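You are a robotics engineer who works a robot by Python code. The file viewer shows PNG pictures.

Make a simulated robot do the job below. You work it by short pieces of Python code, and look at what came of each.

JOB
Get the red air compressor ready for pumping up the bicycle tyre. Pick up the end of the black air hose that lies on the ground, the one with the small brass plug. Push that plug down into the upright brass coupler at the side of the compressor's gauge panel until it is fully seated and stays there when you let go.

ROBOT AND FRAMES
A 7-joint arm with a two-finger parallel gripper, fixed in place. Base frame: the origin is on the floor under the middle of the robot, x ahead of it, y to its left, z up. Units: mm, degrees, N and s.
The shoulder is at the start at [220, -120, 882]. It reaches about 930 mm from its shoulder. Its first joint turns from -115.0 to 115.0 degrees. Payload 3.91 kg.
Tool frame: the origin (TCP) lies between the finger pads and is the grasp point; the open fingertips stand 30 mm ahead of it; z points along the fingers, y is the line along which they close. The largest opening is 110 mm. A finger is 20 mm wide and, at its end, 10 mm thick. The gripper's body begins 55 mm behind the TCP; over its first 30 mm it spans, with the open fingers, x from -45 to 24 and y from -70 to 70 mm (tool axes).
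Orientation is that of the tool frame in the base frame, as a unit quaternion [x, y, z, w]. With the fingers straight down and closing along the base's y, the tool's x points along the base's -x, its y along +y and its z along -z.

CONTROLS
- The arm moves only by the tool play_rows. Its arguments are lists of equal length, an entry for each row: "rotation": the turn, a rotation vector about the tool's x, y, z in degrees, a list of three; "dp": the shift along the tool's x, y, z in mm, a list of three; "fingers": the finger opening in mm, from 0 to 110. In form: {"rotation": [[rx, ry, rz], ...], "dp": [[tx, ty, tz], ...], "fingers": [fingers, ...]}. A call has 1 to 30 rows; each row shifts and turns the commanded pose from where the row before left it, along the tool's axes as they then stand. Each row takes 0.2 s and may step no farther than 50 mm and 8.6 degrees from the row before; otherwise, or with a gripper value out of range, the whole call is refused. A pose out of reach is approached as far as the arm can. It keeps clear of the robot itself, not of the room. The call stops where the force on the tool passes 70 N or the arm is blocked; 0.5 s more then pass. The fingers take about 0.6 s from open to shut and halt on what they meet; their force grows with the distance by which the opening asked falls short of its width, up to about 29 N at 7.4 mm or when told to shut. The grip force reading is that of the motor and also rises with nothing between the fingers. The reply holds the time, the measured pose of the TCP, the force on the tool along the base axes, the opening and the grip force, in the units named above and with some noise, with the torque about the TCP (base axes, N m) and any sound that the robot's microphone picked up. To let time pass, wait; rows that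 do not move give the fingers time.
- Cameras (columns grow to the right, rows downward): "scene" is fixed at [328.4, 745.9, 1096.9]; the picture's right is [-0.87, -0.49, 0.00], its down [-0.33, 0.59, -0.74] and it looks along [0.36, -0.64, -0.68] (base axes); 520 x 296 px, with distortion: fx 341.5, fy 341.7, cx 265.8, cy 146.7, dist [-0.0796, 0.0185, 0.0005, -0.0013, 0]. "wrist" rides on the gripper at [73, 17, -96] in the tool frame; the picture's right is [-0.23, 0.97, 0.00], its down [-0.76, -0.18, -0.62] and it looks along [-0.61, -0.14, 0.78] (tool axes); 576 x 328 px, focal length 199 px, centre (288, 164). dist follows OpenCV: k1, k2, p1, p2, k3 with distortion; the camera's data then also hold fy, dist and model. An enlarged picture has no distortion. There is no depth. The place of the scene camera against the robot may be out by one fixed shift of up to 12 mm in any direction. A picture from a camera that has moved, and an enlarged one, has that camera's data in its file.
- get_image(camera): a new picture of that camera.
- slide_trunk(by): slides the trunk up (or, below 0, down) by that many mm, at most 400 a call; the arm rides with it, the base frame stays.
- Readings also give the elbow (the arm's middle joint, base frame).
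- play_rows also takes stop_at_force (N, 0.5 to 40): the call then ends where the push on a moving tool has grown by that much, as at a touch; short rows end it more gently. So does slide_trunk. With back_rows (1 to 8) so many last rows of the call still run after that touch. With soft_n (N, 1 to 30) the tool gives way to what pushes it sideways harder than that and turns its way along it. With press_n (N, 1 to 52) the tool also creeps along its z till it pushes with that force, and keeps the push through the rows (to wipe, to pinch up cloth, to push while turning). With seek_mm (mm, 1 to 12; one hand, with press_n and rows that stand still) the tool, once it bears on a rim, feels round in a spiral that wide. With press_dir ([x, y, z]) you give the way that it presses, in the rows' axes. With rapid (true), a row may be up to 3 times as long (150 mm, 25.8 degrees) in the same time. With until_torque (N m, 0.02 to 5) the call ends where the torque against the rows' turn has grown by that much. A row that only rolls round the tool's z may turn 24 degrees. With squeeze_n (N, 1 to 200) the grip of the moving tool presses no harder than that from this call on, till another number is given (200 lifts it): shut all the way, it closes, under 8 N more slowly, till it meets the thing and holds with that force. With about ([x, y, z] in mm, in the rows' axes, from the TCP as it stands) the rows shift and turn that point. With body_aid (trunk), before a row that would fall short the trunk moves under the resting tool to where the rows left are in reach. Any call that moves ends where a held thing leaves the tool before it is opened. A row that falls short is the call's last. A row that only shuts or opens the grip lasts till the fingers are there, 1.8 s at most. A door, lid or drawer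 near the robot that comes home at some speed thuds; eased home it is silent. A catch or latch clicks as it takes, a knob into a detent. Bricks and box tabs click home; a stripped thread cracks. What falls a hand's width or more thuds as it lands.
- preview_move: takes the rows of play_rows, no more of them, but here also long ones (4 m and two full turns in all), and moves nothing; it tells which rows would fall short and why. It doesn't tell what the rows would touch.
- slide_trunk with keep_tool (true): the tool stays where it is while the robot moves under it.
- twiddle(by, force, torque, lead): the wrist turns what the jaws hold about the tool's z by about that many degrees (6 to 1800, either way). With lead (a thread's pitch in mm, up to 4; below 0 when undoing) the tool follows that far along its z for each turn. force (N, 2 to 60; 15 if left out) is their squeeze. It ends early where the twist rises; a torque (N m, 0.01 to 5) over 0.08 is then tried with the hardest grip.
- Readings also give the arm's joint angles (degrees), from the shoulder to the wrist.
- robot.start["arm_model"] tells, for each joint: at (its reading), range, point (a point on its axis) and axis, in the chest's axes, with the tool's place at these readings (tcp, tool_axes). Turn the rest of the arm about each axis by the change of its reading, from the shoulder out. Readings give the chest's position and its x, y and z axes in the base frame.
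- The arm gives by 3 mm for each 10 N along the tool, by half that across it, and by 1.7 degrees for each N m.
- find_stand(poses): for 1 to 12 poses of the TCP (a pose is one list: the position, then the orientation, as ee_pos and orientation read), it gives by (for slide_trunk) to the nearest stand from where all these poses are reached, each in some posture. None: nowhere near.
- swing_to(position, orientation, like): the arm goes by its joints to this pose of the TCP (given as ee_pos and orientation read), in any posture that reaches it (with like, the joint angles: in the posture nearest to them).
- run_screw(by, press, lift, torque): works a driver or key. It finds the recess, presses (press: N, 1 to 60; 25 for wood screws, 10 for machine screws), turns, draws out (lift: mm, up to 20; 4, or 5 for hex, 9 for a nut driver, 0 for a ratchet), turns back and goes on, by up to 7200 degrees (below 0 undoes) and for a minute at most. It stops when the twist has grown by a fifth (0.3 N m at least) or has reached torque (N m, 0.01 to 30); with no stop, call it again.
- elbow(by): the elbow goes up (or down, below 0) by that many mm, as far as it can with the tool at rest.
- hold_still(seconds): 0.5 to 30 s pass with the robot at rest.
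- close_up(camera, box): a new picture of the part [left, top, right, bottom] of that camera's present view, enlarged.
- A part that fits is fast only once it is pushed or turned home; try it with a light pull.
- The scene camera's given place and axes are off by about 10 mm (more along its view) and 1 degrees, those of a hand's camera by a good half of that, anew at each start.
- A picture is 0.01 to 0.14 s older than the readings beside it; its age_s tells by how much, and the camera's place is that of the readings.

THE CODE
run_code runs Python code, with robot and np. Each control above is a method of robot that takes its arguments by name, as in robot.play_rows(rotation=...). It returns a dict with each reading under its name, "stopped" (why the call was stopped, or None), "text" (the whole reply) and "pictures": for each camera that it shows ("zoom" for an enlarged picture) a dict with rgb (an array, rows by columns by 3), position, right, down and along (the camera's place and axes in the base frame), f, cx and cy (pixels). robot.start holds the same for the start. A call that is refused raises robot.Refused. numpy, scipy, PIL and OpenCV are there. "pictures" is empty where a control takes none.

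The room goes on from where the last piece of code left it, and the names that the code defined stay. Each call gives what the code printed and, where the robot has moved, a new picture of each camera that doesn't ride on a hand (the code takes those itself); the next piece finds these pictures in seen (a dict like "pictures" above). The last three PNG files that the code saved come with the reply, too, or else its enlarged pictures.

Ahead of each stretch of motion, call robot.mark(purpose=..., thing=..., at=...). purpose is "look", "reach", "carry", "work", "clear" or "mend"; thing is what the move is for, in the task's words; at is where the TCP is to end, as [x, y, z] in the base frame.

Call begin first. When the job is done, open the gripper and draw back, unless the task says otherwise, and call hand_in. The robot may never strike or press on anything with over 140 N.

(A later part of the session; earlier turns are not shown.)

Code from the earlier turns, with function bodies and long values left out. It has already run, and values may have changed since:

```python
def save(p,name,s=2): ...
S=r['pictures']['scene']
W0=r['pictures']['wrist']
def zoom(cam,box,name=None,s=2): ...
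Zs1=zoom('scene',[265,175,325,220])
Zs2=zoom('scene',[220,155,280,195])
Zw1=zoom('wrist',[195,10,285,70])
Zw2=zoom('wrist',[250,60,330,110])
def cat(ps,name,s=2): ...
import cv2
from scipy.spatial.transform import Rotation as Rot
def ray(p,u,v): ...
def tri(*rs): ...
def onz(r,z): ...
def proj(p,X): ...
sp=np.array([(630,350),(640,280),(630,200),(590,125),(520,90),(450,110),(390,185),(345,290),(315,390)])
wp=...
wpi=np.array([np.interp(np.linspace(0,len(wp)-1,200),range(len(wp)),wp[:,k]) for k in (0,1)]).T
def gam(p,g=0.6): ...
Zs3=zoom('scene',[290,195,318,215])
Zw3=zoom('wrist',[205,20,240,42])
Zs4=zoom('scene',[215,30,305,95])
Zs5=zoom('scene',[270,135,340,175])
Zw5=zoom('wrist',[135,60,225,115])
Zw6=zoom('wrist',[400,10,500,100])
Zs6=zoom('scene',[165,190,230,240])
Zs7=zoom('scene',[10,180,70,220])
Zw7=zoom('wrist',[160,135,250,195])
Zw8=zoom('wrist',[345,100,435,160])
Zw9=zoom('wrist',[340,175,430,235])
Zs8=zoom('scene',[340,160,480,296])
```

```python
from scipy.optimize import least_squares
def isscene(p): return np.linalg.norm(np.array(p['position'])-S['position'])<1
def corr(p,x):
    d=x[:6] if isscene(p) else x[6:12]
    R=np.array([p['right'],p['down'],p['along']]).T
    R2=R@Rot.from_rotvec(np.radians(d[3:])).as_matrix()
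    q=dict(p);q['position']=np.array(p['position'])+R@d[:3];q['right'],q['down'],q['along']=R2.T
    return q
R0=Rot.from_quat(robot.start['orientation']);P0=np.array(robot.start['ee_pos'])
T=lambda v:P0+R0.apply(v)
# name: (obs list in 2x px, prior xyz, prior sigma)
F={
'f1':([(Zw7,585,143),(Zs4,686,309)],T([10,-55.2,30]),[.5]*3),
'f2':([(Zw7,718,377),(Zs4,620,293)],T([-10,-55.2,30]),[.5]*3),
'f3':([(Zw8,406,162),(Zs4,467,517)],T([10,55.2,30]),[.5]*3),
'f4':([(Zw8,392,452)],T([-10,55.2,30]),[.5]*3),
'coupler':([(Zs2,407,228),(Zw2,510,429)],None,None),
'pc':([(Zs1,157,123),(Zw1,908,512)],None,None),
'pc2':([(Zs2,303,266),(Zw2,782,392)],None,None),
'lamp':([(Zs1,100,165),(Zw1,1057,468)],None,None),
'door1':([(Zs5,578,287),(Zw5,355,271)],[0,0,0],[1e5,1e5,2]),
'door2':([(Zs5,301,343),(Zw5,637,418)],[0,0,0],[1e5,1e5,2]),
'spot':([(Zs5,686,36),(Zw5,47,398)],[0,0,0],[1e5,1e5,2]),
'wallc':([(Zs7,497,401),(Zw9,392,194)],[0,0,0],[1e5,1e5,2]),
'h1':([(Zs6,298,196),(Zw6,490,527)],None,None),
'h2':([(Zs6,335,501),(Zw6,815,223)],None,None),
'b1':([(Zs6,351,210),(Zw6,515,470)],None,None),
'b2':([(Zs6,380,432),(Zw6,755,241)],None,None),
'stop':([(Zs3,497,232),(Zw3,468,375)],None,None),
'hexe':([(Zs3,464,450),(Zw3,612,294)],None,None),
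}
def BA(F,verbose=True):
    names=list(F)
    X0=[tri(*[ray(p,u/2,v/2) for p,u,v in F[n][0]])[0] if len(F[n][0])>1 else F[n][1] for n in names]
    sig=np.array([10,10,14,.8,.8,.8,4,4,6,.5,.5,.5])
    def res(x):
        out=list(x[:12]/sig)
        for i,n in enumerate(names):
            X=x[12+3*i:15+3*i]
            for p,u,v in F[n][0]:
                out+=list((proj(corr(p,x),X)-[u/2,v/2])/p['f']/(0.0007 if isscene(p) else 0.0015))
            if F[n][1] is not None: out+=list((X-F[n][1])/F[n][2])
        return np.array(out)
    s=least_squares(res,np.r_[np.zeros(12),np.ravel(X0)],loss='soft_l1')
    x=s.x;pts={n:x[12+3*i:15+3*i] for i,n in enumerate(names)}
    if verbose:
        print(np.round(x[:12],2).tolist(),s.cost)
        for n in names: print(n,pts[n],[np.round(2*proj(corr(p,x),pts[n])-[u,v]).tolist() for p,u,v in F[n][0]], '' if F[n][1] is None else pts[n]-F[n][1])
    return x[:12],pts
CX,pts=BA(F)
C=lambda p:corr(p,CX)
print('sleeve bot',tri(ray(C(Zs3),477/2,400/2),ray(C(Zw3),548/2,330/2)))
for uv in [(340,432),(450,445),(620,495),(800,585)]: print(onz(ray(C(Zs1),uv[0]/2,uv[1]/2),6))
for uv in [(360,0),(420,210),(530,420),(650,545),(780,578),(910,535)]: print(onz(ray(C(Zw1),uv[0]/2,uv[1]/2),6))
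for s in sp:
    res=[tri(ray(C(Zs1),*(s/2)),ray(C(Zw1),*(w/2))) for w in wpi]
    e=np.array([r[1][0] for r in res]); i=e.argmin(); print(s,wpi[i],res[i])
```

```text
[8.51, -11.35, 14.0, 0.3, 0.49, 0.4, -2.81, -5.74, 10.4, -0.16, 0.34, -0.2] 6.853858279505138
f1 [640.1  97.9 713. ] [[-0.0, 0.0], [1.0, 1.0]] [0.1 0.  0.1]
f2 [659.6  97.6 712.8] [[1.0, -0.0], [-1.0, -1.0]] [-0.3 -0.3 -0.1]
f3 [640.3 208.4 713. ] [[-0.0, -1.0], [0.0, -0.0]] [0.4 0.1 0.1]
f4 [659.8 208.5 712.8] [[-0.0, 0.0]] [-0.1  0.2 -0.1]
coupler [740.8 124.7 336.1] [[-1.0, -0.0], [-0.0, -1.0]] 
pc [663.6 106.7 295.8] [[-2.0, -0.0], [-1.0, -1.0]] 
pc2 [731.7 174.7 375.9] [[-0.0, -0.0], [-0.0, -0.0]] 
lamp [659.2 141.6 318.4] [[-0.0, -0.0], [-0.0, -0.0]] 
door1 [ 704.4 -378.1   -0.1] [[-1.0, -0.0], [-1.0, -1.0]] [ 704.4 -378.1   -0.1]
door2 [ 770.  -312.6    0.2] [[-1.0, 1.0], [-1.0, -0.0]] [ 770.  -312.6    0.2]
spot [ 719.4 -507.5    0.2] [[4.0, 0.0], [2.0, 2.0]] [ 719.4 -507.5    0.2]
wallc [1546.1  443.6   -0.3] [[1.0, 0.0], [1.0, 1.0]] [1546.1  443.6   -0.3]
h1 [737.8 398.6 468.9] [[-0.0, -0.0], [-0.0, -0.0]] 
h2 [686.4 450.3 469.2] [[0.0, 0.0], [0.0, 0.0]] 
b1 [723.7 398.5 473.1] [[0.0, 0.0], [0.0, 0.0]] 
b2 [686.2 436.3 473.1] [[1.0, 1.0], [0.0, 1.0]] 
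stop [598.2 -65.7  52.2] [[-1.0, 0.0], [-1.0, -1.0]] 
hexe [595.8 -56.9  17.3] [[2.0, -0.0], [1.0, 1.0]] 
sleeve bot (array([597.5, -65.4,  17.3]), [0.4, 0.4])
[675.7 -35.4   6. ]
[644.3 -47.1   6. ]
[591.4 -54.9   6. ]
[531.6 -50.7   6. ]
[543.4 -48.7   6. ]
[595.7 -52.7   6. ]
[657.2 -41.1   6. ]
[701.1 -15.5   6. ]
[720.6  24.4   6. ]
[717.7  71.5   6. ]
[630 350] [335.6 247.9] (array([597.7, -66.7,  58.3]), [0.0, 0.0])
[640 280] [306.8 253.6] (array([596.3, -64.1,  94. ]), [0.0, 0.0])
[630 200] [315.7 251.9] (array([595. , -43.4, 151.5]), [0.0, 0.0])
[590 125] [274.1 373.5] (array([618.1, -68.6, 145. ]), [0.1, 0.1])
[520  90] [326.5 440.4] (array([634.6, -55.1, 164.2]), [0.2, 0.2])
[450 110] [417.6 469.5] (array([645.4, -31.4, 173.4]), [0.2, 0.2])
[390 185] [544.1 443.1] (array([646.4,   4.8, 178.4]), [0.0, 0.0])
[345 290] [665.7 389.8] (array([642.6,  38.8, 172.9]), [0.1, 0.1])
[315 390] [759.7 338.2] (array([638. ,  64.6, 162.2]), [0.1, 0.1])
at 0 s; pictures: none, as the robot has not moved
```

```python
from scipy.spatial.transform import Slerp
def ori(az,tilt):
    a,t=np.radians([az,tilt])
    z=np.array([np.cos(a)*np.sin(t),np.sin(a)*np.sin(t),-np.cos(t)]); y=np.array([-np.sin(a),np.cos(a),0])
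    return Rot.from_matrix(np.array([np.cross(y,z),y,z]).T)
def state():
    r=robot.get_image(camera='wrist'); return r
def rows_from(p,R,poses,f):
    rot=[];dp=[]
    for p2,R2 in poses:
        dp.append(R.inv().apply(np.array(p2)-p).tolist()); rot.append(np.degrees((R.inv()*R2).as_rotvec()).tolist()); p,R=np.array(p2),R2
    f=list(map(float,f)) if np.ndim(f) else [float(f)]*len(dp)
    return dict(rotation=rot,dp=dp,fingers=f)
def line(p,R,p2,R2,n,ease=True):
    s=np.arange(1,n+1)/n
    if ease: s=0.5*s+0.5*(3*s**2-2*s**3)
    sl=Slerp([0,1],Rot.concatenate([R,R2]))
    return [(p+(np.array(p2)-p)*k,sl(min(k,1))) for k in s]
for z in (0,100,200,300): print('platform',z,onz(ray(C(S),1197/3,522/3),z),onz(ray(C(S),1055/3,885/3),z))
for z in (120,160,200): print('tank',z,[onz(ray(C(S),u/3,v/3),z) for u,v in [(498,790),(885,760),(860,870),(520,700)]],[onz(ray(C(W0),u/3,v/3),z) for u,v in [(830,0),(815,100),(850,230),(940,303)]])
print('handle',tri(ray(C(S),610/3,435/3),ray(C(W0),990/3,415/3)))
plug=np.array([598,-65.5,35.]);coup=pts['coupler']
for az in (30,45,60):
    Rg=ori(az,45);g=plug-15*Rg.apply([0,0,1]);c=coup+[0,0,35]-15*Rg.apply([0,0,1])
    print(az,robot.find_stand(poses=[list(g)+list(Rg.as_quat()),list(c)+list(Rg.as_quat()),list(g+[0,0,380])+list(Rg.as_quat())])['text'])
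print(state()['text'])
```

```text
platform 0 [ 302.  -455.1    0. ] [314.3 167.4   0. ]
platform 100 [ 304.5 -347.3  100. ] [315.7 218.4 100. ]
platform 200 [ 307.  -239.5  200. ] [317.1 269.4 200. ]
platform 300 [ 309.6 -131.7  300. ] [318.5 320.4 300. ]
tank 120 [array([856.8, 409.8, 120. ]), array([520.2, 183.4, 120. ]), array([490. , 304.3, 120. ]), array([907.8, 312.5, 120. ])] [array([562.2, 141.2, 120. ]), array([632.9, 107.1, 120. ]), array([759.4, 112.2, 120. ]), array([864.5, 198.3, 120. ])]
tank 160 [array([835.2, 422.7, 160. ]), array([512.4, 205.7, 160. ]), array([483.5, 321.6, 160. ]), array([884.1, 329.4, 160. ])] [array([563.1, 142.8, 160. ]), array([629.8, 110.6, 160. ]), array([749.1, 115.4, 160. ]), array([848.3, 196.7, 160. ])]
tank 200 [array([813.6, 435.7, 200. ]), array([504.6, 227.9, 200. ]), array([476.9, 338.9, 200. ]), array([860.4, 346.4, 200. ])] [array([564. , 144.4, 200. ]), array([626.7, 114.2, 200. ]), array([738.8, 118.6, 200. ]), array([832.1, 195. , 200. ])]
handle (array([806.2, 205.7, 476. ]), [1.3, 1.3])
30 by: None
45 by: -200.0
60 by: -200.0
taken
at 0 s; pictures: scene
```

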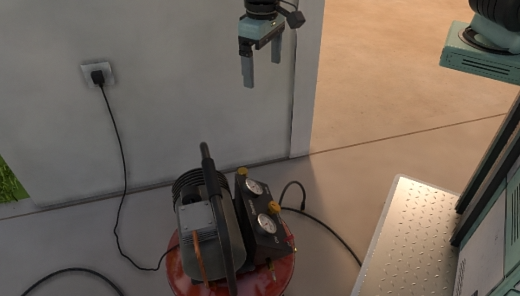

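```python
AM=robot.start['arm_model'];q0=np.array(AM['at']);rng=np.array(AM['range'])
def fk(q,chest):
    R=Rot.identity();t=np.zeros(3);P=[]
    for i in range(7):
        a=np.array(AM['axis'][i]);p=np.array(AM['point'][i]);P.append(R.apply(p)+t+chest)
        Ri=Rot.from_rotvec(a/np.linalg.norm(a)*np.radians(q[i]-q0[i]))
        t=t+R.apply(p-Ri.apply(p));R=R*Ri
    return R.apply(AM['tcp'])+t+chest,R*Rot.from_matrix(np.array(AM['tool_axes']).T),P
def ik(p,R,cz,qi):
    ch=np.array([221.3,.4,cz])
    def r(q):
        a,b,_=fk(q,ch);return np.r_[a-p,np.degrees((b*R.inv()).as_rotvec())*5,0.02*(q-qi)]
    s=least_squares(r,np.clip(qi,rng[:,0]+.1,rng[:,1]-.1),bounds=(rng[:,0],rng[:,1]))
    return s.x,np.linalg.norm(s.fun[:6]),fk(s.x,ch)[2]
for az in (45,60,75,90):
  for cz in (640,580):
    Rg=ori(az,45);zt=Rg.apply([0,0,1]);g=plug-15*zt;c=coup+[0,0,35]-15*zt
    q=q0.copy()
    for p,R in line(P0,R0,g-80*zt+[0,0,882-cz],Rg,10): q,e,P=ik(p,R,882,q)
    print(az,cz)
    for n,p in (('pre',g-80*zt),('g',g),('lift1',g+[0,0,180]),('lift',g+[40,0,360]),('over',c+[0,0,50]),('c',c),('back',c-90*zt)):
        q,e,P=ik(p,Rg,cz,q);print('  ',n,np.round(q),round(e,1),'elbow',np.round(P[3]),'wrist',np.round(P[5]))
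```

```text
45 640
   pre [  7.  98. -11. 113. -44. -73. -18.] 0.0 elbow [ 590. -173.  554.] wrist [ 448. -215.  247.]
   g [  4. 103.  -6.  99. -40. -65. -14.] 0.0 elbow [ 582. -147.  516.] wrist [ 488. -175.  191.]
   lift1 [  3.  77.  -8. 128. -42. -68. -15.] 0.0 elbow [ 600. -142.  690.] wrist [ 488. -175.  371.]
   lift [  2.  44.  -9. 139. -55. -52.   2.] 0.0 elbow [ 513. -136.  888.] wrist [ 528. -175.  551.]
   over [-17.  44.   1. 118. -39. -30.  14.] 0.0 elbow [501. -33. 888.] wrist [631.  15. 577.]
   c [-19.  51.  -1. 116. -35. -35.  11.] 0.0 elbow [525. -16. 849.] wrist [631.  15. 527.]
   back [-15.  39.  -1. 129. -40. -36.  12.] 0.0 elbow [481. -52. 914.] wrist [586. -30. 590.]
45 580
   pre [ 10.  89.  -9. 122. -46. -72. -21.] 0.0 elbow [ 596. -192.  553.] wrist [ 448. -215.  247.]
   g [  6.  94.  -4. 110. -41. -65. -18.] 0.0 elbow [ 596. -163.  513.] wrist [ 488. -175.  191.]
   lift1 [  6.  67.  -6. 136. -44. -64. -16.] 0.0 elbow [ 584. -159.  697.] wrist [ 488. -175.  371.]
   lift [  6.  33.  -5. 141. -62. -44.  10.] 0.0 elbow [ 456. -148.  882.] wrist [ 528. -175.  551.]
   over [-14.  36.   5. 119. -47. -23.  22.] 0.0 elbow [467. -55. 867.] wrist [631.  15. 577.]
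   c [-17.  43.   1. 119. -40. -29.  16.] 0.0 elbow [494. -34. 835.] wrist [631.  15. 527.]
   back [-12.  30.   3. 130. -48. -28.  21.] 0.0 elbow [437. -73. 894.] wrist [586. -30. 590.]
60 640
   pre [ 20.  94.  -5. 106. -66. -55. -23.] 0.0 elbow [ 575. -251.  577.] wrist [ 492. -249.  247.]
   g [ 15. 102.   0.  94. -62. -51. -20.] 0.0 elbow [ 574. -216.  526.] wrist [ 520. -200.  191.]
   lift1 [ 15.  75.   0. 123. -60. -52. -22.] 0.0 elbow [ 586. -218.  704.] wrist [ 520. -200.  371.]
   lift [ 14.  44.   1. 133. -76. -44.   4.] 0.0 elbow [ 506. -191.  887.] wrist [ 560. -200.  551.]
   over [ -4.  47.  13. 113. -67. -26.  21.] 0.0 elbow [522. -92. 876.] wrist [663. -10. 577.]
   c [ -6.  53.  10. 111. -60. -29.  14.] 0.0 elbow [546. -78. 839.] wrist [663. -10. 527.]
   back [  0.  42.   9. 122. -69. -31.  19.] 0.0 elbow [ 502. -115.  901.] wrist [631. -65. 590.]
60 580
   pre [ 24.  85.  -1. 116. -67. -52. -26.] 0.0 elbow [ 571. -275.  577.] wrist [ 492. -249.  247.]
   g [ 19.  93.   3. 105. -61. -48. -25.] 0.0 elbow [ 580. -240.  523.] wrist [ 520. -200.  191.]
   lift1 [ 20.  65.   4. 130. -62. -46. -22.] 0.0 elbow [ 562. -239.  706.] wrist [ 520. -200.  371.]
   lift [ 17.  34.   5. 135. -85. -40.  16.] 0.0 elbow [ 456. -190.  875.] wrist [ 560. -200.  551.]
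   over [ -2.  39.  15. 114. -80. -23.  37.] 0.0 elbow [ 488. -101.  854.] wrist [663. -10. 577.]
   c [ -5.  45.  11. 114. -69. -26.  25.] 0.0 elbow [515. -86. 824.] wrist [663. -10. 527.]
   back [  1.  33.  10. 123. -81. -30.  34.] 0.0 elbow [ 460. -115.  880.] wrist [631. -65. 590.]
75 640
   pre [ 30.  93.   4.  98. -94. -39. -15.] 0.0 elbow [ 551. -305.  586.] wrist [ 543. -270.  247.]
   g [ 25. 102.   8.  88. -90. -36. -14.] 0.0 elbow [ 555. -269.  527.] wrist [ 558. -216.  191.]
   lift1 [ 27.  75.  11. 117. -84. -34. -18.] 0.0 elbow [ 561. -285.  704.] wrist [ 558. -216.  371.]
   lift [  21.   46.    8.  125. -101.  -40.   14.] 0.0 elbow [ 503. -225.  877.] wrist [ 598. -216.  551.]
   over [ -0.  49.  14. 106. -99. -30.  39.] 0.0 elbow [ 534. -109.  862.] wrist [700. -26. 577.]
   c [  1.  56.  15. 104. -94. -29.  30.] 0.0 elbow [ 558. -113.  823.] wrist [700. -26. 527.]
   back [   5.   45.   11.  112. -101.  -35.   36.] 0.0 elbow [ 517. -138.  883.] wrist [684. -87. 590.]
75 580
   pre [ 35.  84.  10. 108. -97. -33. -15.] 0.0 elbow [ 537. -336.  581.] wrist [ 543. -270.  247.]
   g [ 31.  94.  14.  99. -90. -29. -18.] 0.0 elbow [ 550. -305.  519.] wrist [ 558. -216.  191.]
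   lift1 [ 33.  67.  18. 124. -89. -28. -14.] 0.0 elbow [ 532. -311.  696.] wrist [ 558. -216.  371.]
   lift [  25.   37.   13.  127. -110.  -40.   26.] 0.0 elbow [ 460. -223.  862.] wrist [ 598. -216.  551.]
   over [   2.   42.   17.  107. -109.  -31.   51.] 0.0 elbow [ 503. -116.  839.] wrist [700. -26. 577.]
   c [   3.   49.   19.  107. -103.  -28.   42.] 0.0 elbow [ 531. -125.  805.] wrist [700. -26. 527.]
   back [   8.   38.   15.  112. -111.  -36.   48.] 0.0 elbow [ 483. -145.  859.] wrist [684. -87. 590.]
90 640
   pre [ 65. 111.  47.  89. -52.  35. -98.] 0.0 elbow [ 392. -421.  477.] wrist [ 598. -278.  247.]
   g [ 58. 120.  47.  81. -53.  31. -99.] 0.0 elbow [ 412. -376.  430.] wrist [ 598. -221.  191.]
   lift1 [ 59.  94.  47. 110. -51.  23. -81.] 0.0 elbow [ 439. -430.  588.] wrist [ 598. -221.  371.]
   lift [ 62.  77.  65. 118. -40.  34. -73.] 0.0 elbow [ 427. -435.  710.] wrist [ 638. -221.  551.]
   over [ 31.  76.  66.  98. -36.  30. -60.] 0.0 elbow [ 559. -283.  716.] wrist [741. -31. 577.]
   c [ 30.  81.  62.  96. -38.  28. -62.] 0.0 elbow [ 567. -279.  682.] wrist [741. -31. 527.]
   back [ 40.  76.  68. 100. -35.  36. -64.] 0.0 elbow [ 531. -331.  718.] wrist [741. -95. 590.]
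90 580
   pre [ 65. 103.  47.  99. -50.  32. -94.] 0.0 elbow [ 399. -440.  471.] wrist [ 598. -278.  247.]
   g [ 58. 110.  45.  93. -52.  26. -93.] 0.0 elbow [ 428. -402.  424.] wrist [ 598. -221.  191.]
   lift1 [ 60.  86.  51. 117. -47.  23. -79.] 0.0 elbow [ 437. -436.  581.] wrist [ 598. -221.  371.]
   lift [ 64.  71.  71. 119. -34.  37. -72.] 0.0 elbow [ 411. -433.  691.] wrist [ 638. -221.  551.]
   over [ 32.  70.  69.  99. -31.  34. -59.] 0.0 elbow [ 547. -284.  696.] wrist [741. -31. 577.]
   c [ 31.  75.  65.  98. -34.  30. -61.] 0.0 elbow [ 557. -282.  666.] wrist [741. -31. 527.]
   back [ 41.  70.  72. 100. -30.  39. -63.] 0.0 elbow [ 519. -330.  698.] wrist [741. -95. 590.]
at 0 s; pictures: none, as the robot has not moved
```

```python
Rg=ori(50,45);zt=Rg.apply([0,0,1]);g=plug-15*zt;pre=g-70*zt
rw=rows_from(P0,R0,line(P0,R0,pre+[0,0,240],Rg,14),np.linspace(106,56,14))
pv=robot.preview_move(**rw);print(pv['text'])
def brief(r):
    print(r['text'])
```

```text
every row is in reach
at 0 s; pictures: scene
```

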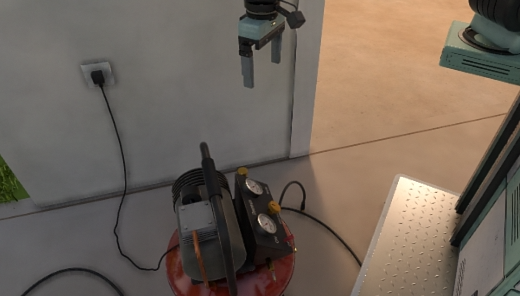

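```python
robot.mark(purpose='reach',thing='hose end with the brass plug',at=pre.tolist())
r=robot.play_rows(**rw);brief(r);r1=r
W1=robot.get_image(camera='wrist')['pictures']['wrist'];save(gam(W1),'w.png',3)
S1=robot.get_image(camera='scene')['pictures']['scene'];save(gam(S1),'s.png',3)
print(pre+[0,0,240],Rg.as_quat().round(3).tolist(),proj(C(W1),coup)*3)
```

```text
clock: 3.8
ee_pos: [558.0, -110.1, 336.2]
orientation: [-0.389, 0.838, 0.163, 0.347]
force: [0.0, 0.6, -1.0]
moment: [-0.05, 0.0, 0.02]
grip_width: 55.9
finger_force: 0.0
joint angles: [15.2, 96.6, -5.2, 109.2, -51.5, -63.3, -23.6]
elbow: [579.5, -222.4, 801.6]
joints allow a turn about the tool's z of: [280.0, -150.0]
trunk travel left (down, up): [-457.0, 533.0]
chest position: [221.4, -0.1, 881.7]
chest axes: [[1.0, -0.0001, -0.001], [0.0001, 1.0, 0.0007], [0.001, -0.0007, 1.0]]
[ 559.4 -111.5  335.1] [-0.39, 0.837, 0.162, 0.347] [952.4 536.7]
at 4 s; pictures: scene, w.png, s.png
```

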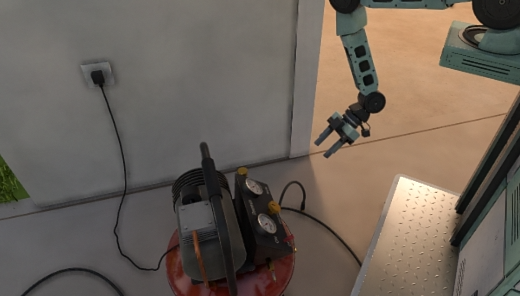

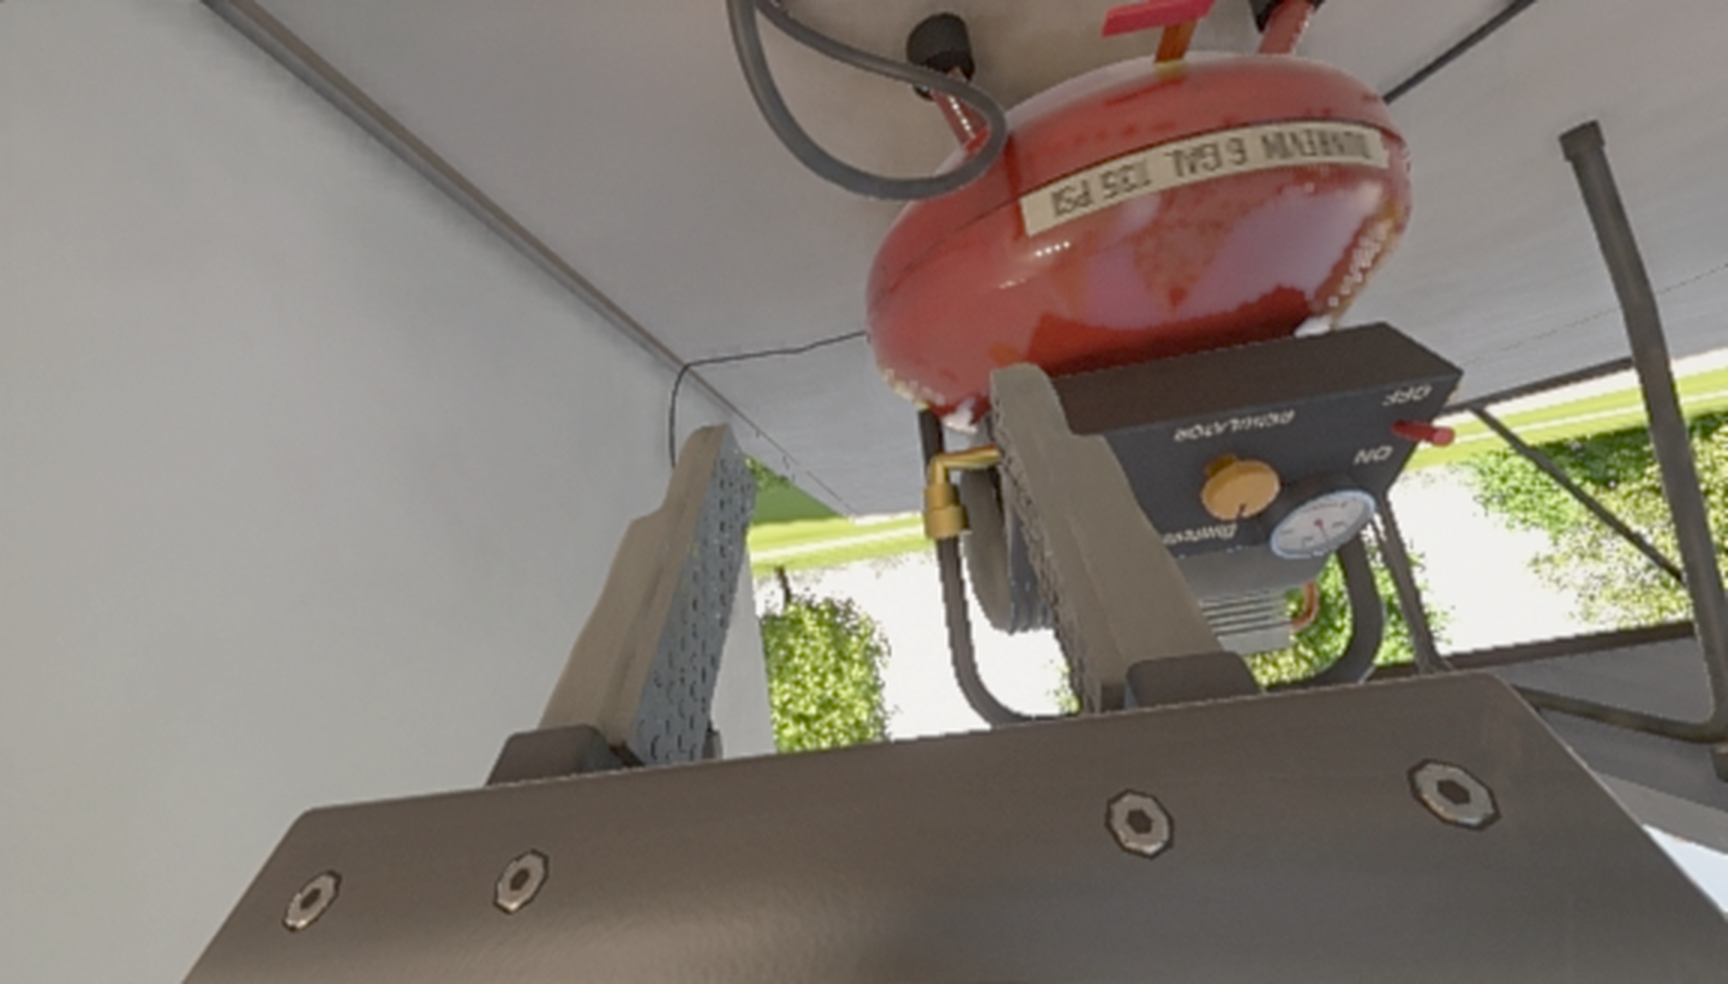

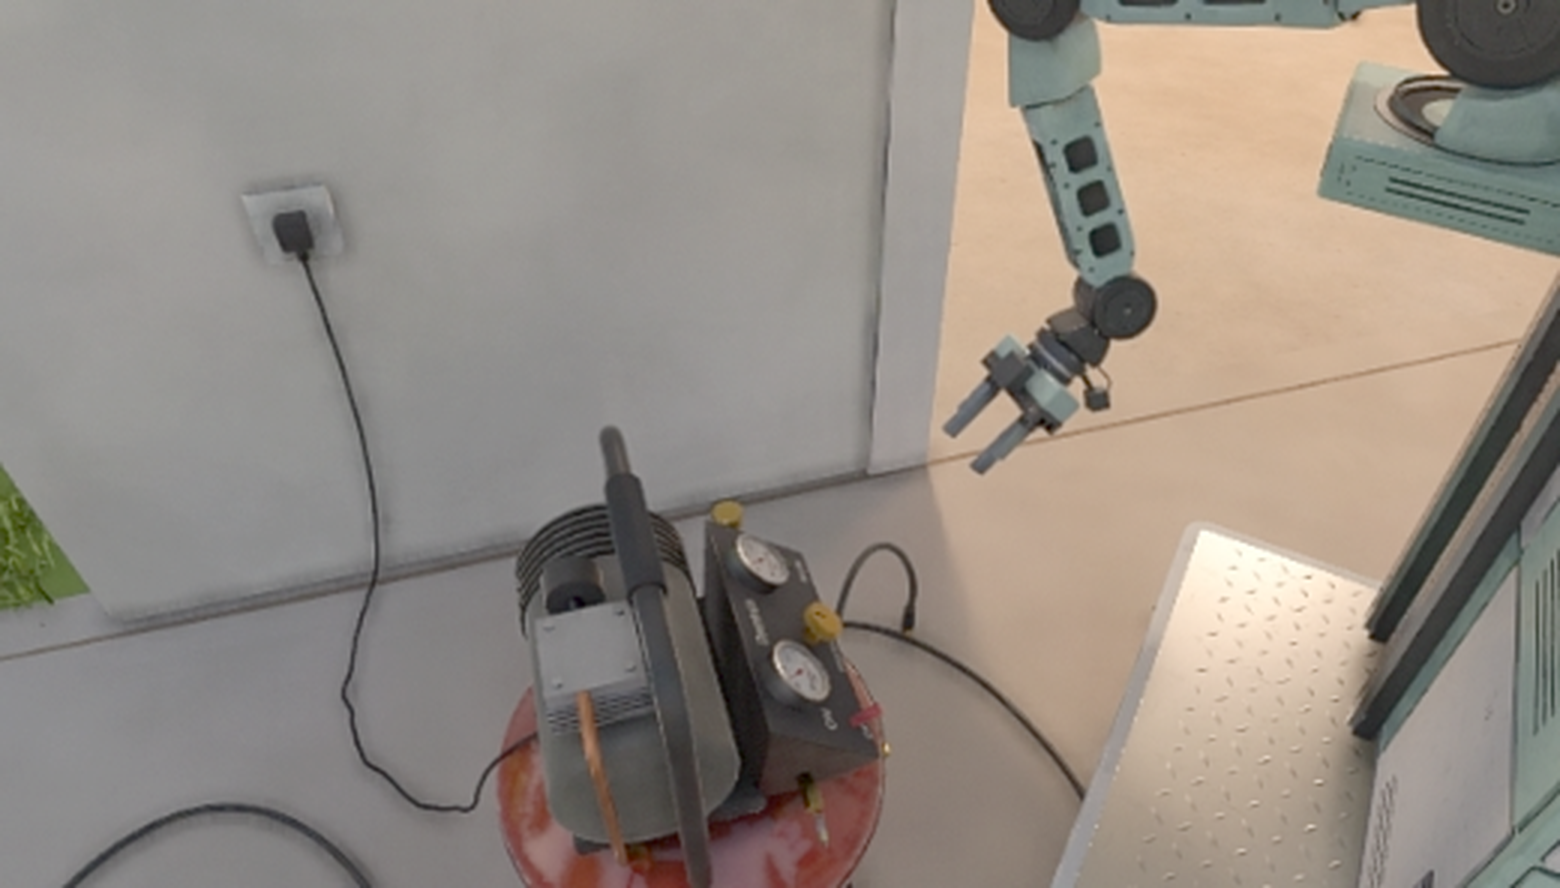

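```python
Z1c=zoom('wrist',[275,140,365,195]);Z1s=zoom('scene',[300,110,380,165]);Z1f=zoom('wrist',[215,110,375,200])
cat([gam(Z1c),gam(Z1s)],'a.png')
r=robot.slide_trunk(by=-240);brief(r);r2=r
W2=robot.get_image(camera='wrist')['pictures']['wrist'];save(gam(W2),'w.png',3)
u,v=proj(C(W2),plug);print(u,v)
Z2p=zoom('wrist',[int(u-60),int(v-40),int(u+60),int(v+40)]);Z2s=zoom('scene',[285,165,365,220])
cat([gam(Z2p),gam(Z2s)],'b.png')
```

```text
clock: 7.2
ee_pos: [558.8, -109.6, 96.0]
orientation: [-0.389, 0.838, 0.163, 0.347]
force: [-0.6, -0.2, 0.3]
moment: [0.05, 0.01, 0.05]
grip_width: 55.9
finger_force: 0.1
joint angles: [14.7, 96.6, -5.5, 109.2, -51.4, -63.6, -23.1]
elbow: [581.2, -217.9, 563.3]
trunk travel left (down, up): [-217.0, 773.0]
chest position: [220.7, 0.1, 643.1]
chest axes: [[1.0, 0.0, -0.001], [0.0, 1.0, 0.0007], [0.001, -0.0007, 1.0]]
287.95365801628134 107.02815685066349
at 7 s; pictures: scene, a.png, w.png, b.png
```

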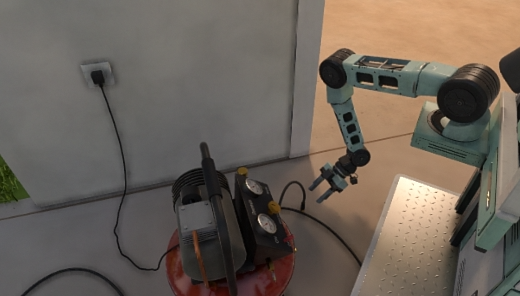

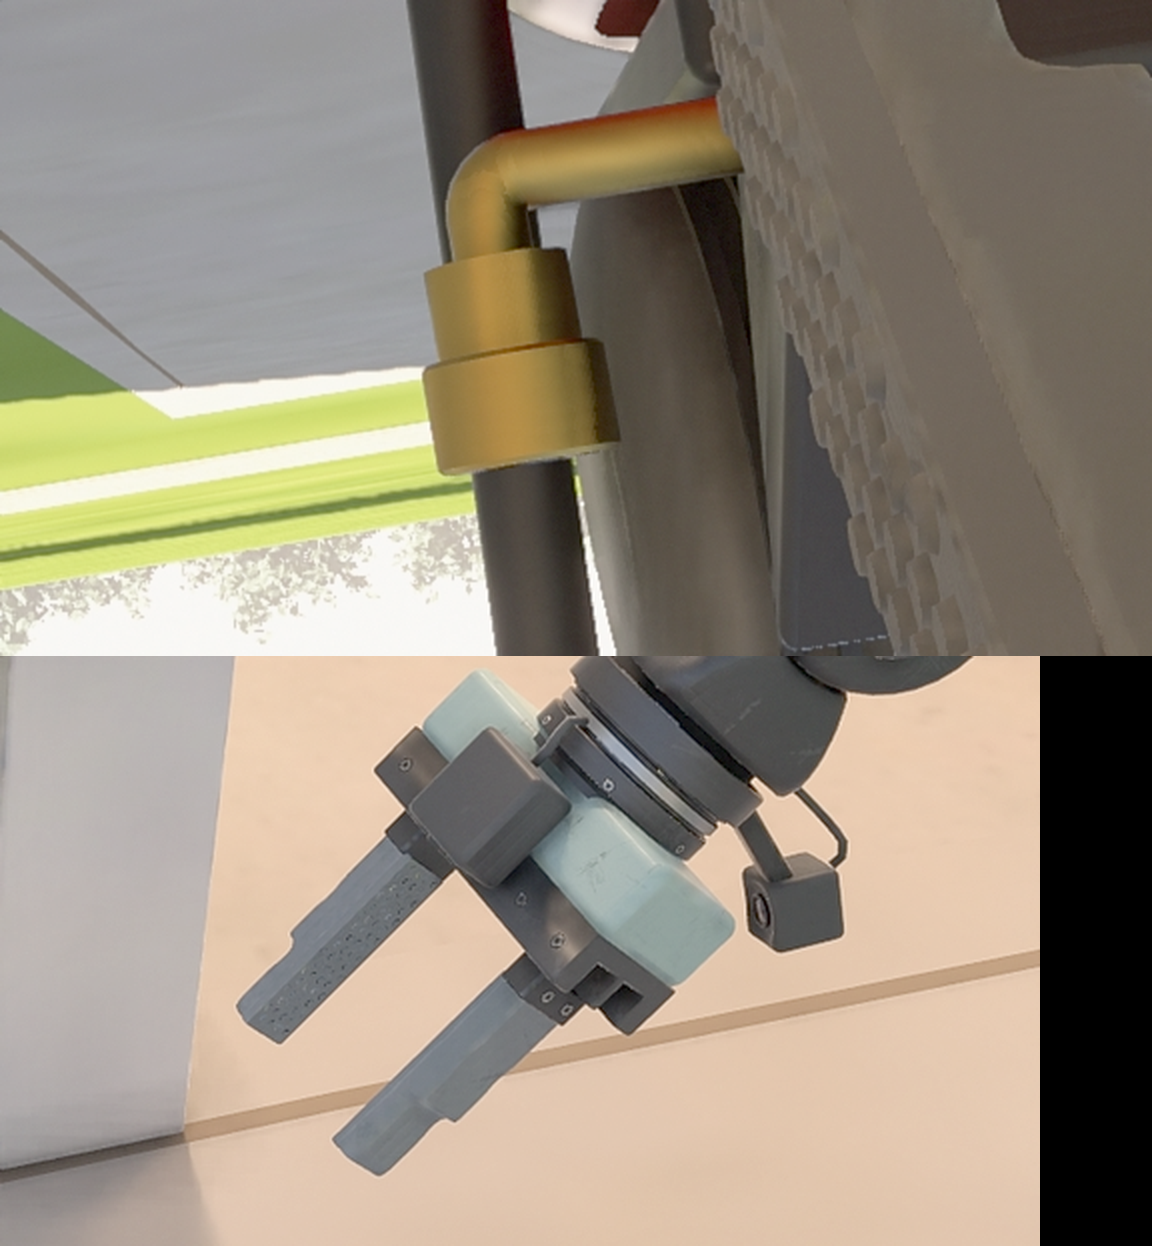

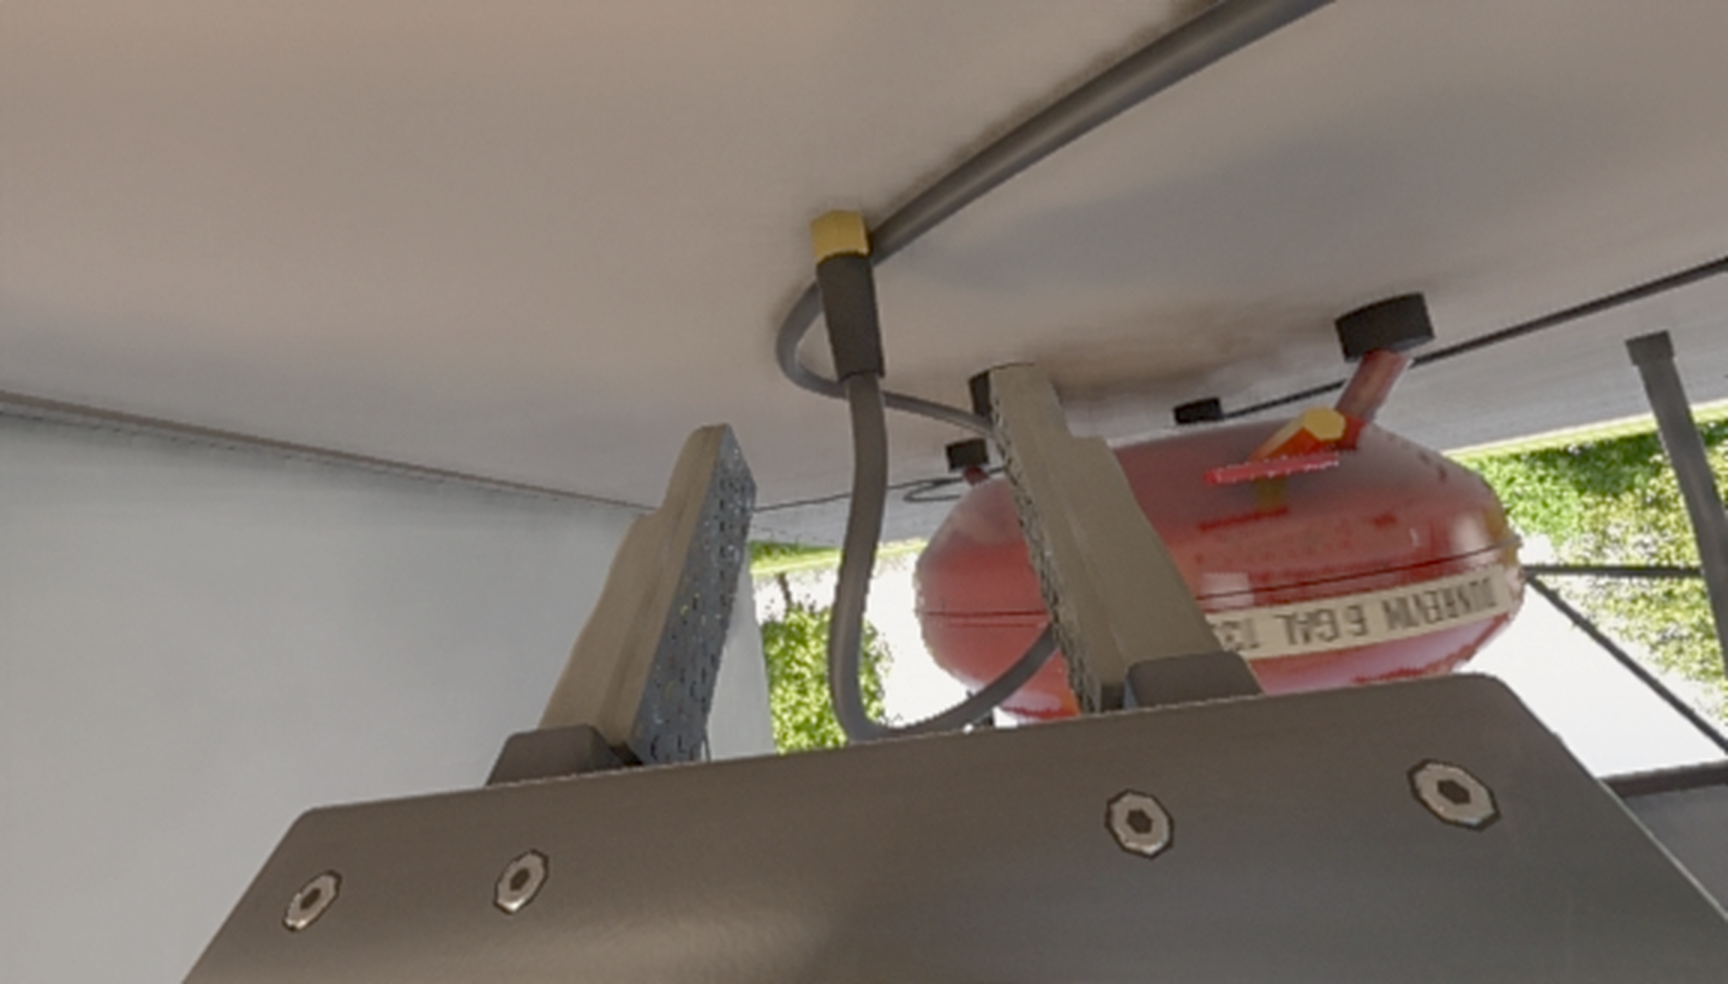

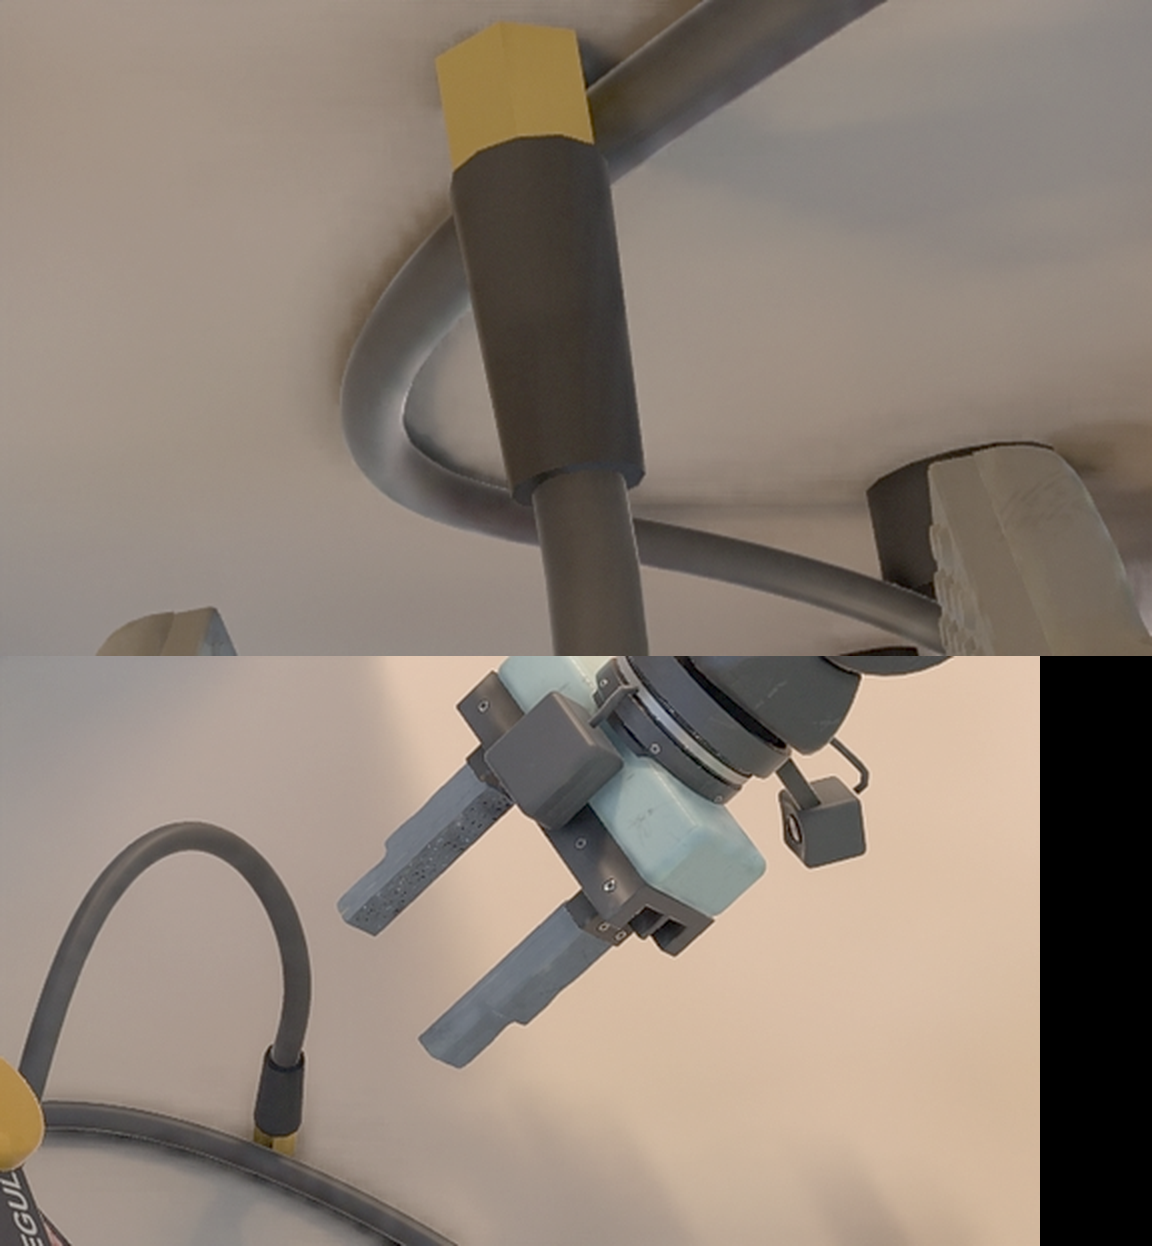

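```python
def pose(r): return np.array(r['ee_pos'],float),Rot.from_quat(r['orientation'])
def TT(r,v): p,R=pose(r);return p+R.apply(v)
F['coupler'][0].append((Z1c,531,461))
F['stop'][0].append((Z2p,578,488))
F['sbot']=([(Zs3,477,400),(Zw3,548,330),(Z2p,531,172)],None,None)
F['g1']=([(Z1s,279,388)],TT(r1,[10,-28,30]),[.7]*3)
F['g2']=([(Z1s,332,483)],TT(r1,[-10,28,30]),[.7]*3)
F['g3']=([(Z2s,375,280),(Z2p,217,606)],TT(r2,[10,-28,30]),[.7]*3)
F['g4']=([(Z2s,419,384)],TT(r2,[-10,28,30]),[.7]*3)
F['g5']=([(Z2p,928,462)],TT(r2,[10,28,30]),[.7]*3)
CX,pts=BA(F)
for n,w in(('stop',133),('sbot',156)):
    print(n,w/2/Z2p['f']*((pts[n]-C(Z2p)['position'])@C(Z2p)['along']))
print('coupler dia',182/2/Z1c['f']*((pts['coupler']-C(Z1c)['position'])@C(Z1c)['along']))
```

```text
[11.17, -8.2, 11.44, 0.47, 0.23, 0.67, -2.69, -7.0, 10.22, -0.54, 0.44, -0.11] 19.403922626115033
f1 [639.8  98.3 712.8] [[-1.0, 1.0], [0.0, 1.0]] [-0.1  0.4 -0.2]
f2 [659.5  97.9 712.6] [[-0.0, 1.0], [-1.0, -0.0]] [-0.5  0.  -0.3]
f3 [640.1 208.8 712.9] [[-0.0, -0.0], [1.0, -1.0]] [ 0.2  0.5 -0. ]
f4 [659.6 208.9 712.8] [[-1.0, 1.0]] [-0.4  0.6 -0.1]
coupler [743.4 125.5 336.5] [[-0.0, -3.0], [0.0, 1.0], [2.0, -2.0]] 
pc [666.5 107.3 294.3] [[-2.0, -0.0], [-1.0, -1.0]] 
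pc2 [734.2 175.5 375.2] [[-0.0, -0.0], [-0.0, -0.0]] 
lamp [661.9 142.3 317. ] [[-0.0, -0.0], [-0.0, -0.0]] 
door1 [ 708.9 -376.8   -0.3] [[-1.0, -1.0], [-0.0, -1.0]] [ 708.9 -376.8   -0.3]
door2 [ 774.7 -311.6    0. ] [[-1.0, 0.0], [-1.0, -1.0]] [ 774.7 -311.6    0. ]
spot [ 723.9 -506.2    0.1] [[4.0, -0.0], [2.0, 2.0]] [ 723.9 -506.2    0.1]
wallc [1557.5  445.3    0.5] [[0.0, 1.0], [-1.0, 2.0]] [1557.5  445.3    0.5]
h1 [739.8 400.  468.4] [[-0.0, -0.0], [-0.0, -0.0]] 
h2 [688.2 451.9 468.4] [[-0.0, -0.0], [-0.0, -0.0]] 
b1 [725.6 399.9 472.6] [[0.0, 0.0], [0.0, 0.0]] 
b2 [688.  437.8 472.3] [[1.0, 0.0], [0.0, 1.0]] 
stop [602.7 -65.   51.2] [[-3.0, -7.0], [-2.0, 2.0], [1.0, -0.0]] 
hexe [600.4 -56.5  14.5] [[1.0, -0.0], [1.0, 1.0]] 
sbot [602.1 -64.8  14.8] [[3.0, -0.0], [3.0, 2.0], [-0.0, -0.0]] 
g1 [ 589.2 -117.4  308.2] [[2.0, 3.0]] [ 0.8 -0.1  0.3]
g2 [554.8 -70.4 322.2] [[-0.0, -0.0]] [-0.  0. -0.]
g3 [ 590.9 -118.1   69.5] [[0.0, 0.0], [1.0, -1.0]] [ 1.7 -1.3  1.8]
g4 [555.5 -70.1  82.2] [[-1.0, 1.0]] [-0.1 -0.3  0.2]
g5 [547.5 -80.8  69.5] [[0.0, -1.0]] [ 1.  -0.2  1.6]
stop 14.49353296207603
sbot 17.35839889921974
coupler dia 30.975046371689004
at 7 s; pictures: none, as the robot has not moved
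```

```python
plug=np.array([602,-65,36.]);g=plug-14*zt
robot.mark(purpose='reach',thing='hose end with the brass plug',at=g.tolist())
p,R=pose(r2)
r=robot.play_rows(**rows_from(p,R,line(p,R,g,Rg,6),np.linspace(53,38,6)));brief(r);r3=r;print(g)
Z3p=zoom('wrist',[205,95,385,215]);Z3s=zoom('scene',[275,175,340,220])
cat([gam(Z3p),gam(Z3s)],'b.png')
for v in ([0,0,14],[10,0,24],[-10,0,4]): print(2*proj(C(Z3p),TT(r3,v)),2*proj(C(Z3s),TT(r3,v))+[0,656])
```

```text
clock: 8.8
ee_pos: [595.4, -71.8, 46.2]
orientation: [-0.39, 0.838, 0.162, 0.346]
force: [-0.3, 0.6, -0.2]
moment: [-0.02, -0.03, -0.01]
grip_width: 38.0
finger_force: 0.1
joint angles: [11.0, 102.5, -1.3, 96.8, -48.6, -57.3, -19.3]
elbow: [578.0, -189.2, 523.9]
joints allow a turn about the tool's z of: [110.0, -130.0]
trunk travel left (down, up): [-217.0, 773.0]
chest position: [220.8, 0.1, 643.1]
chest axes: [[1.0, 0.0, -0.001], [0.0, 1.0, 0.0006], [0.001, -0.0006, 1.0]]
[595.6 -72.6  45.9]
[546.2 341.7] [ 459.3 1051.2]
[526.3 219.9] [ 456.3 1080.6]
[566.6 466.7] [ 462.5 1021.3]
at 9 s; pictures: scene, b.png
```

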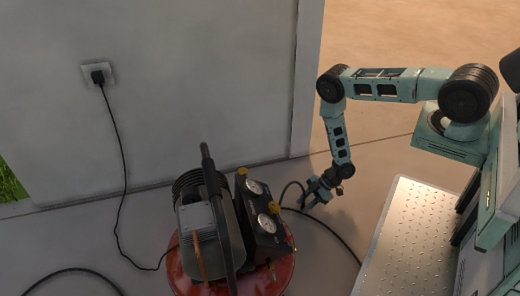

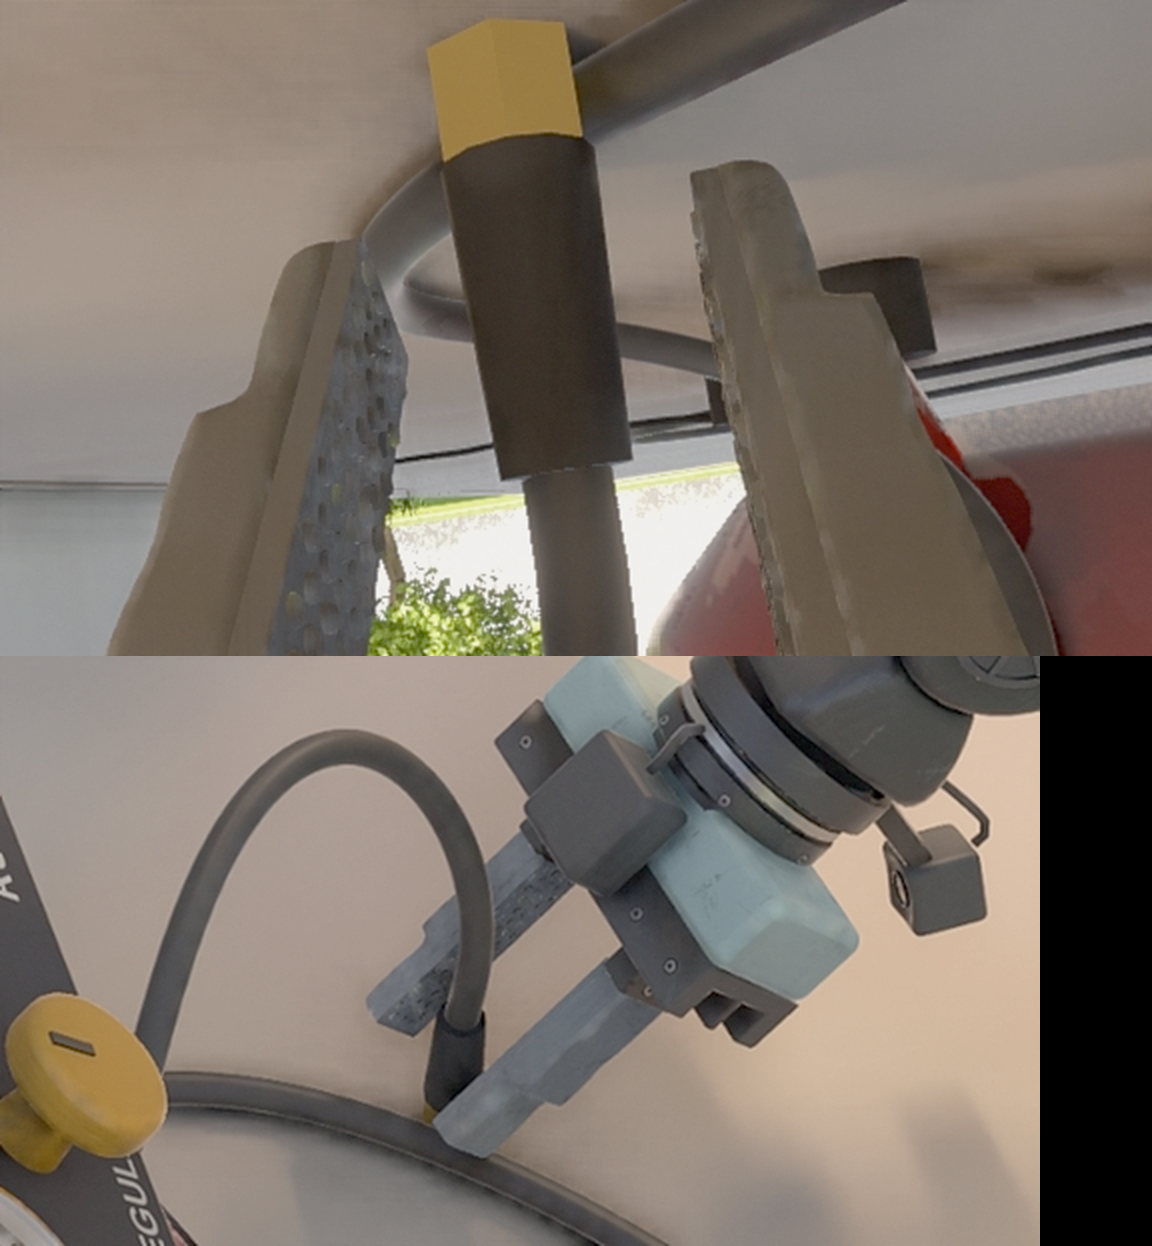

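```python
r=robot.play_rows(rotation=[[0,0,0]],dp=[[0,0,0]],fingers=[0]);brief(r);r4=r
Z4p=zoom('wrist',[205,85,385,205]);Z4s=zoom('scene',[275,175,340,220])
cat([gam(Z4p),gam(Z4s)],'b.png')
```

```text
clock: 9.6
ee_pos: [595.9, -72.6, 47.0]
orientation: [-0.392, 0.838, 0.158, 0.347]
force: [0.7, -0.8, 0.4]
mean force: [0.25, -0.08, 0.44]
moment: [-0.01, -0.02, -0.02]
grip_width: 15.2
finger_force: 29.2
joint angles: [10.8, 102.3, -1.4, 97.0, -48.1, -57.4, -19.8]
elbow: [578.8, -186.9, 525.1]
joints allow a turn about the tool's z of: [110.0, -130.0]
trunk travel left (down, up): [-217.0, 773.0]
chest position: [220.8, 0.1, 643.0]
chest axes: [[1.0, 0.0, -0.001], [0.0, 1.0, 0.0006], [0.001, -0.0006, 1.0]]
at 10 s; pictures: scene, b.png
```

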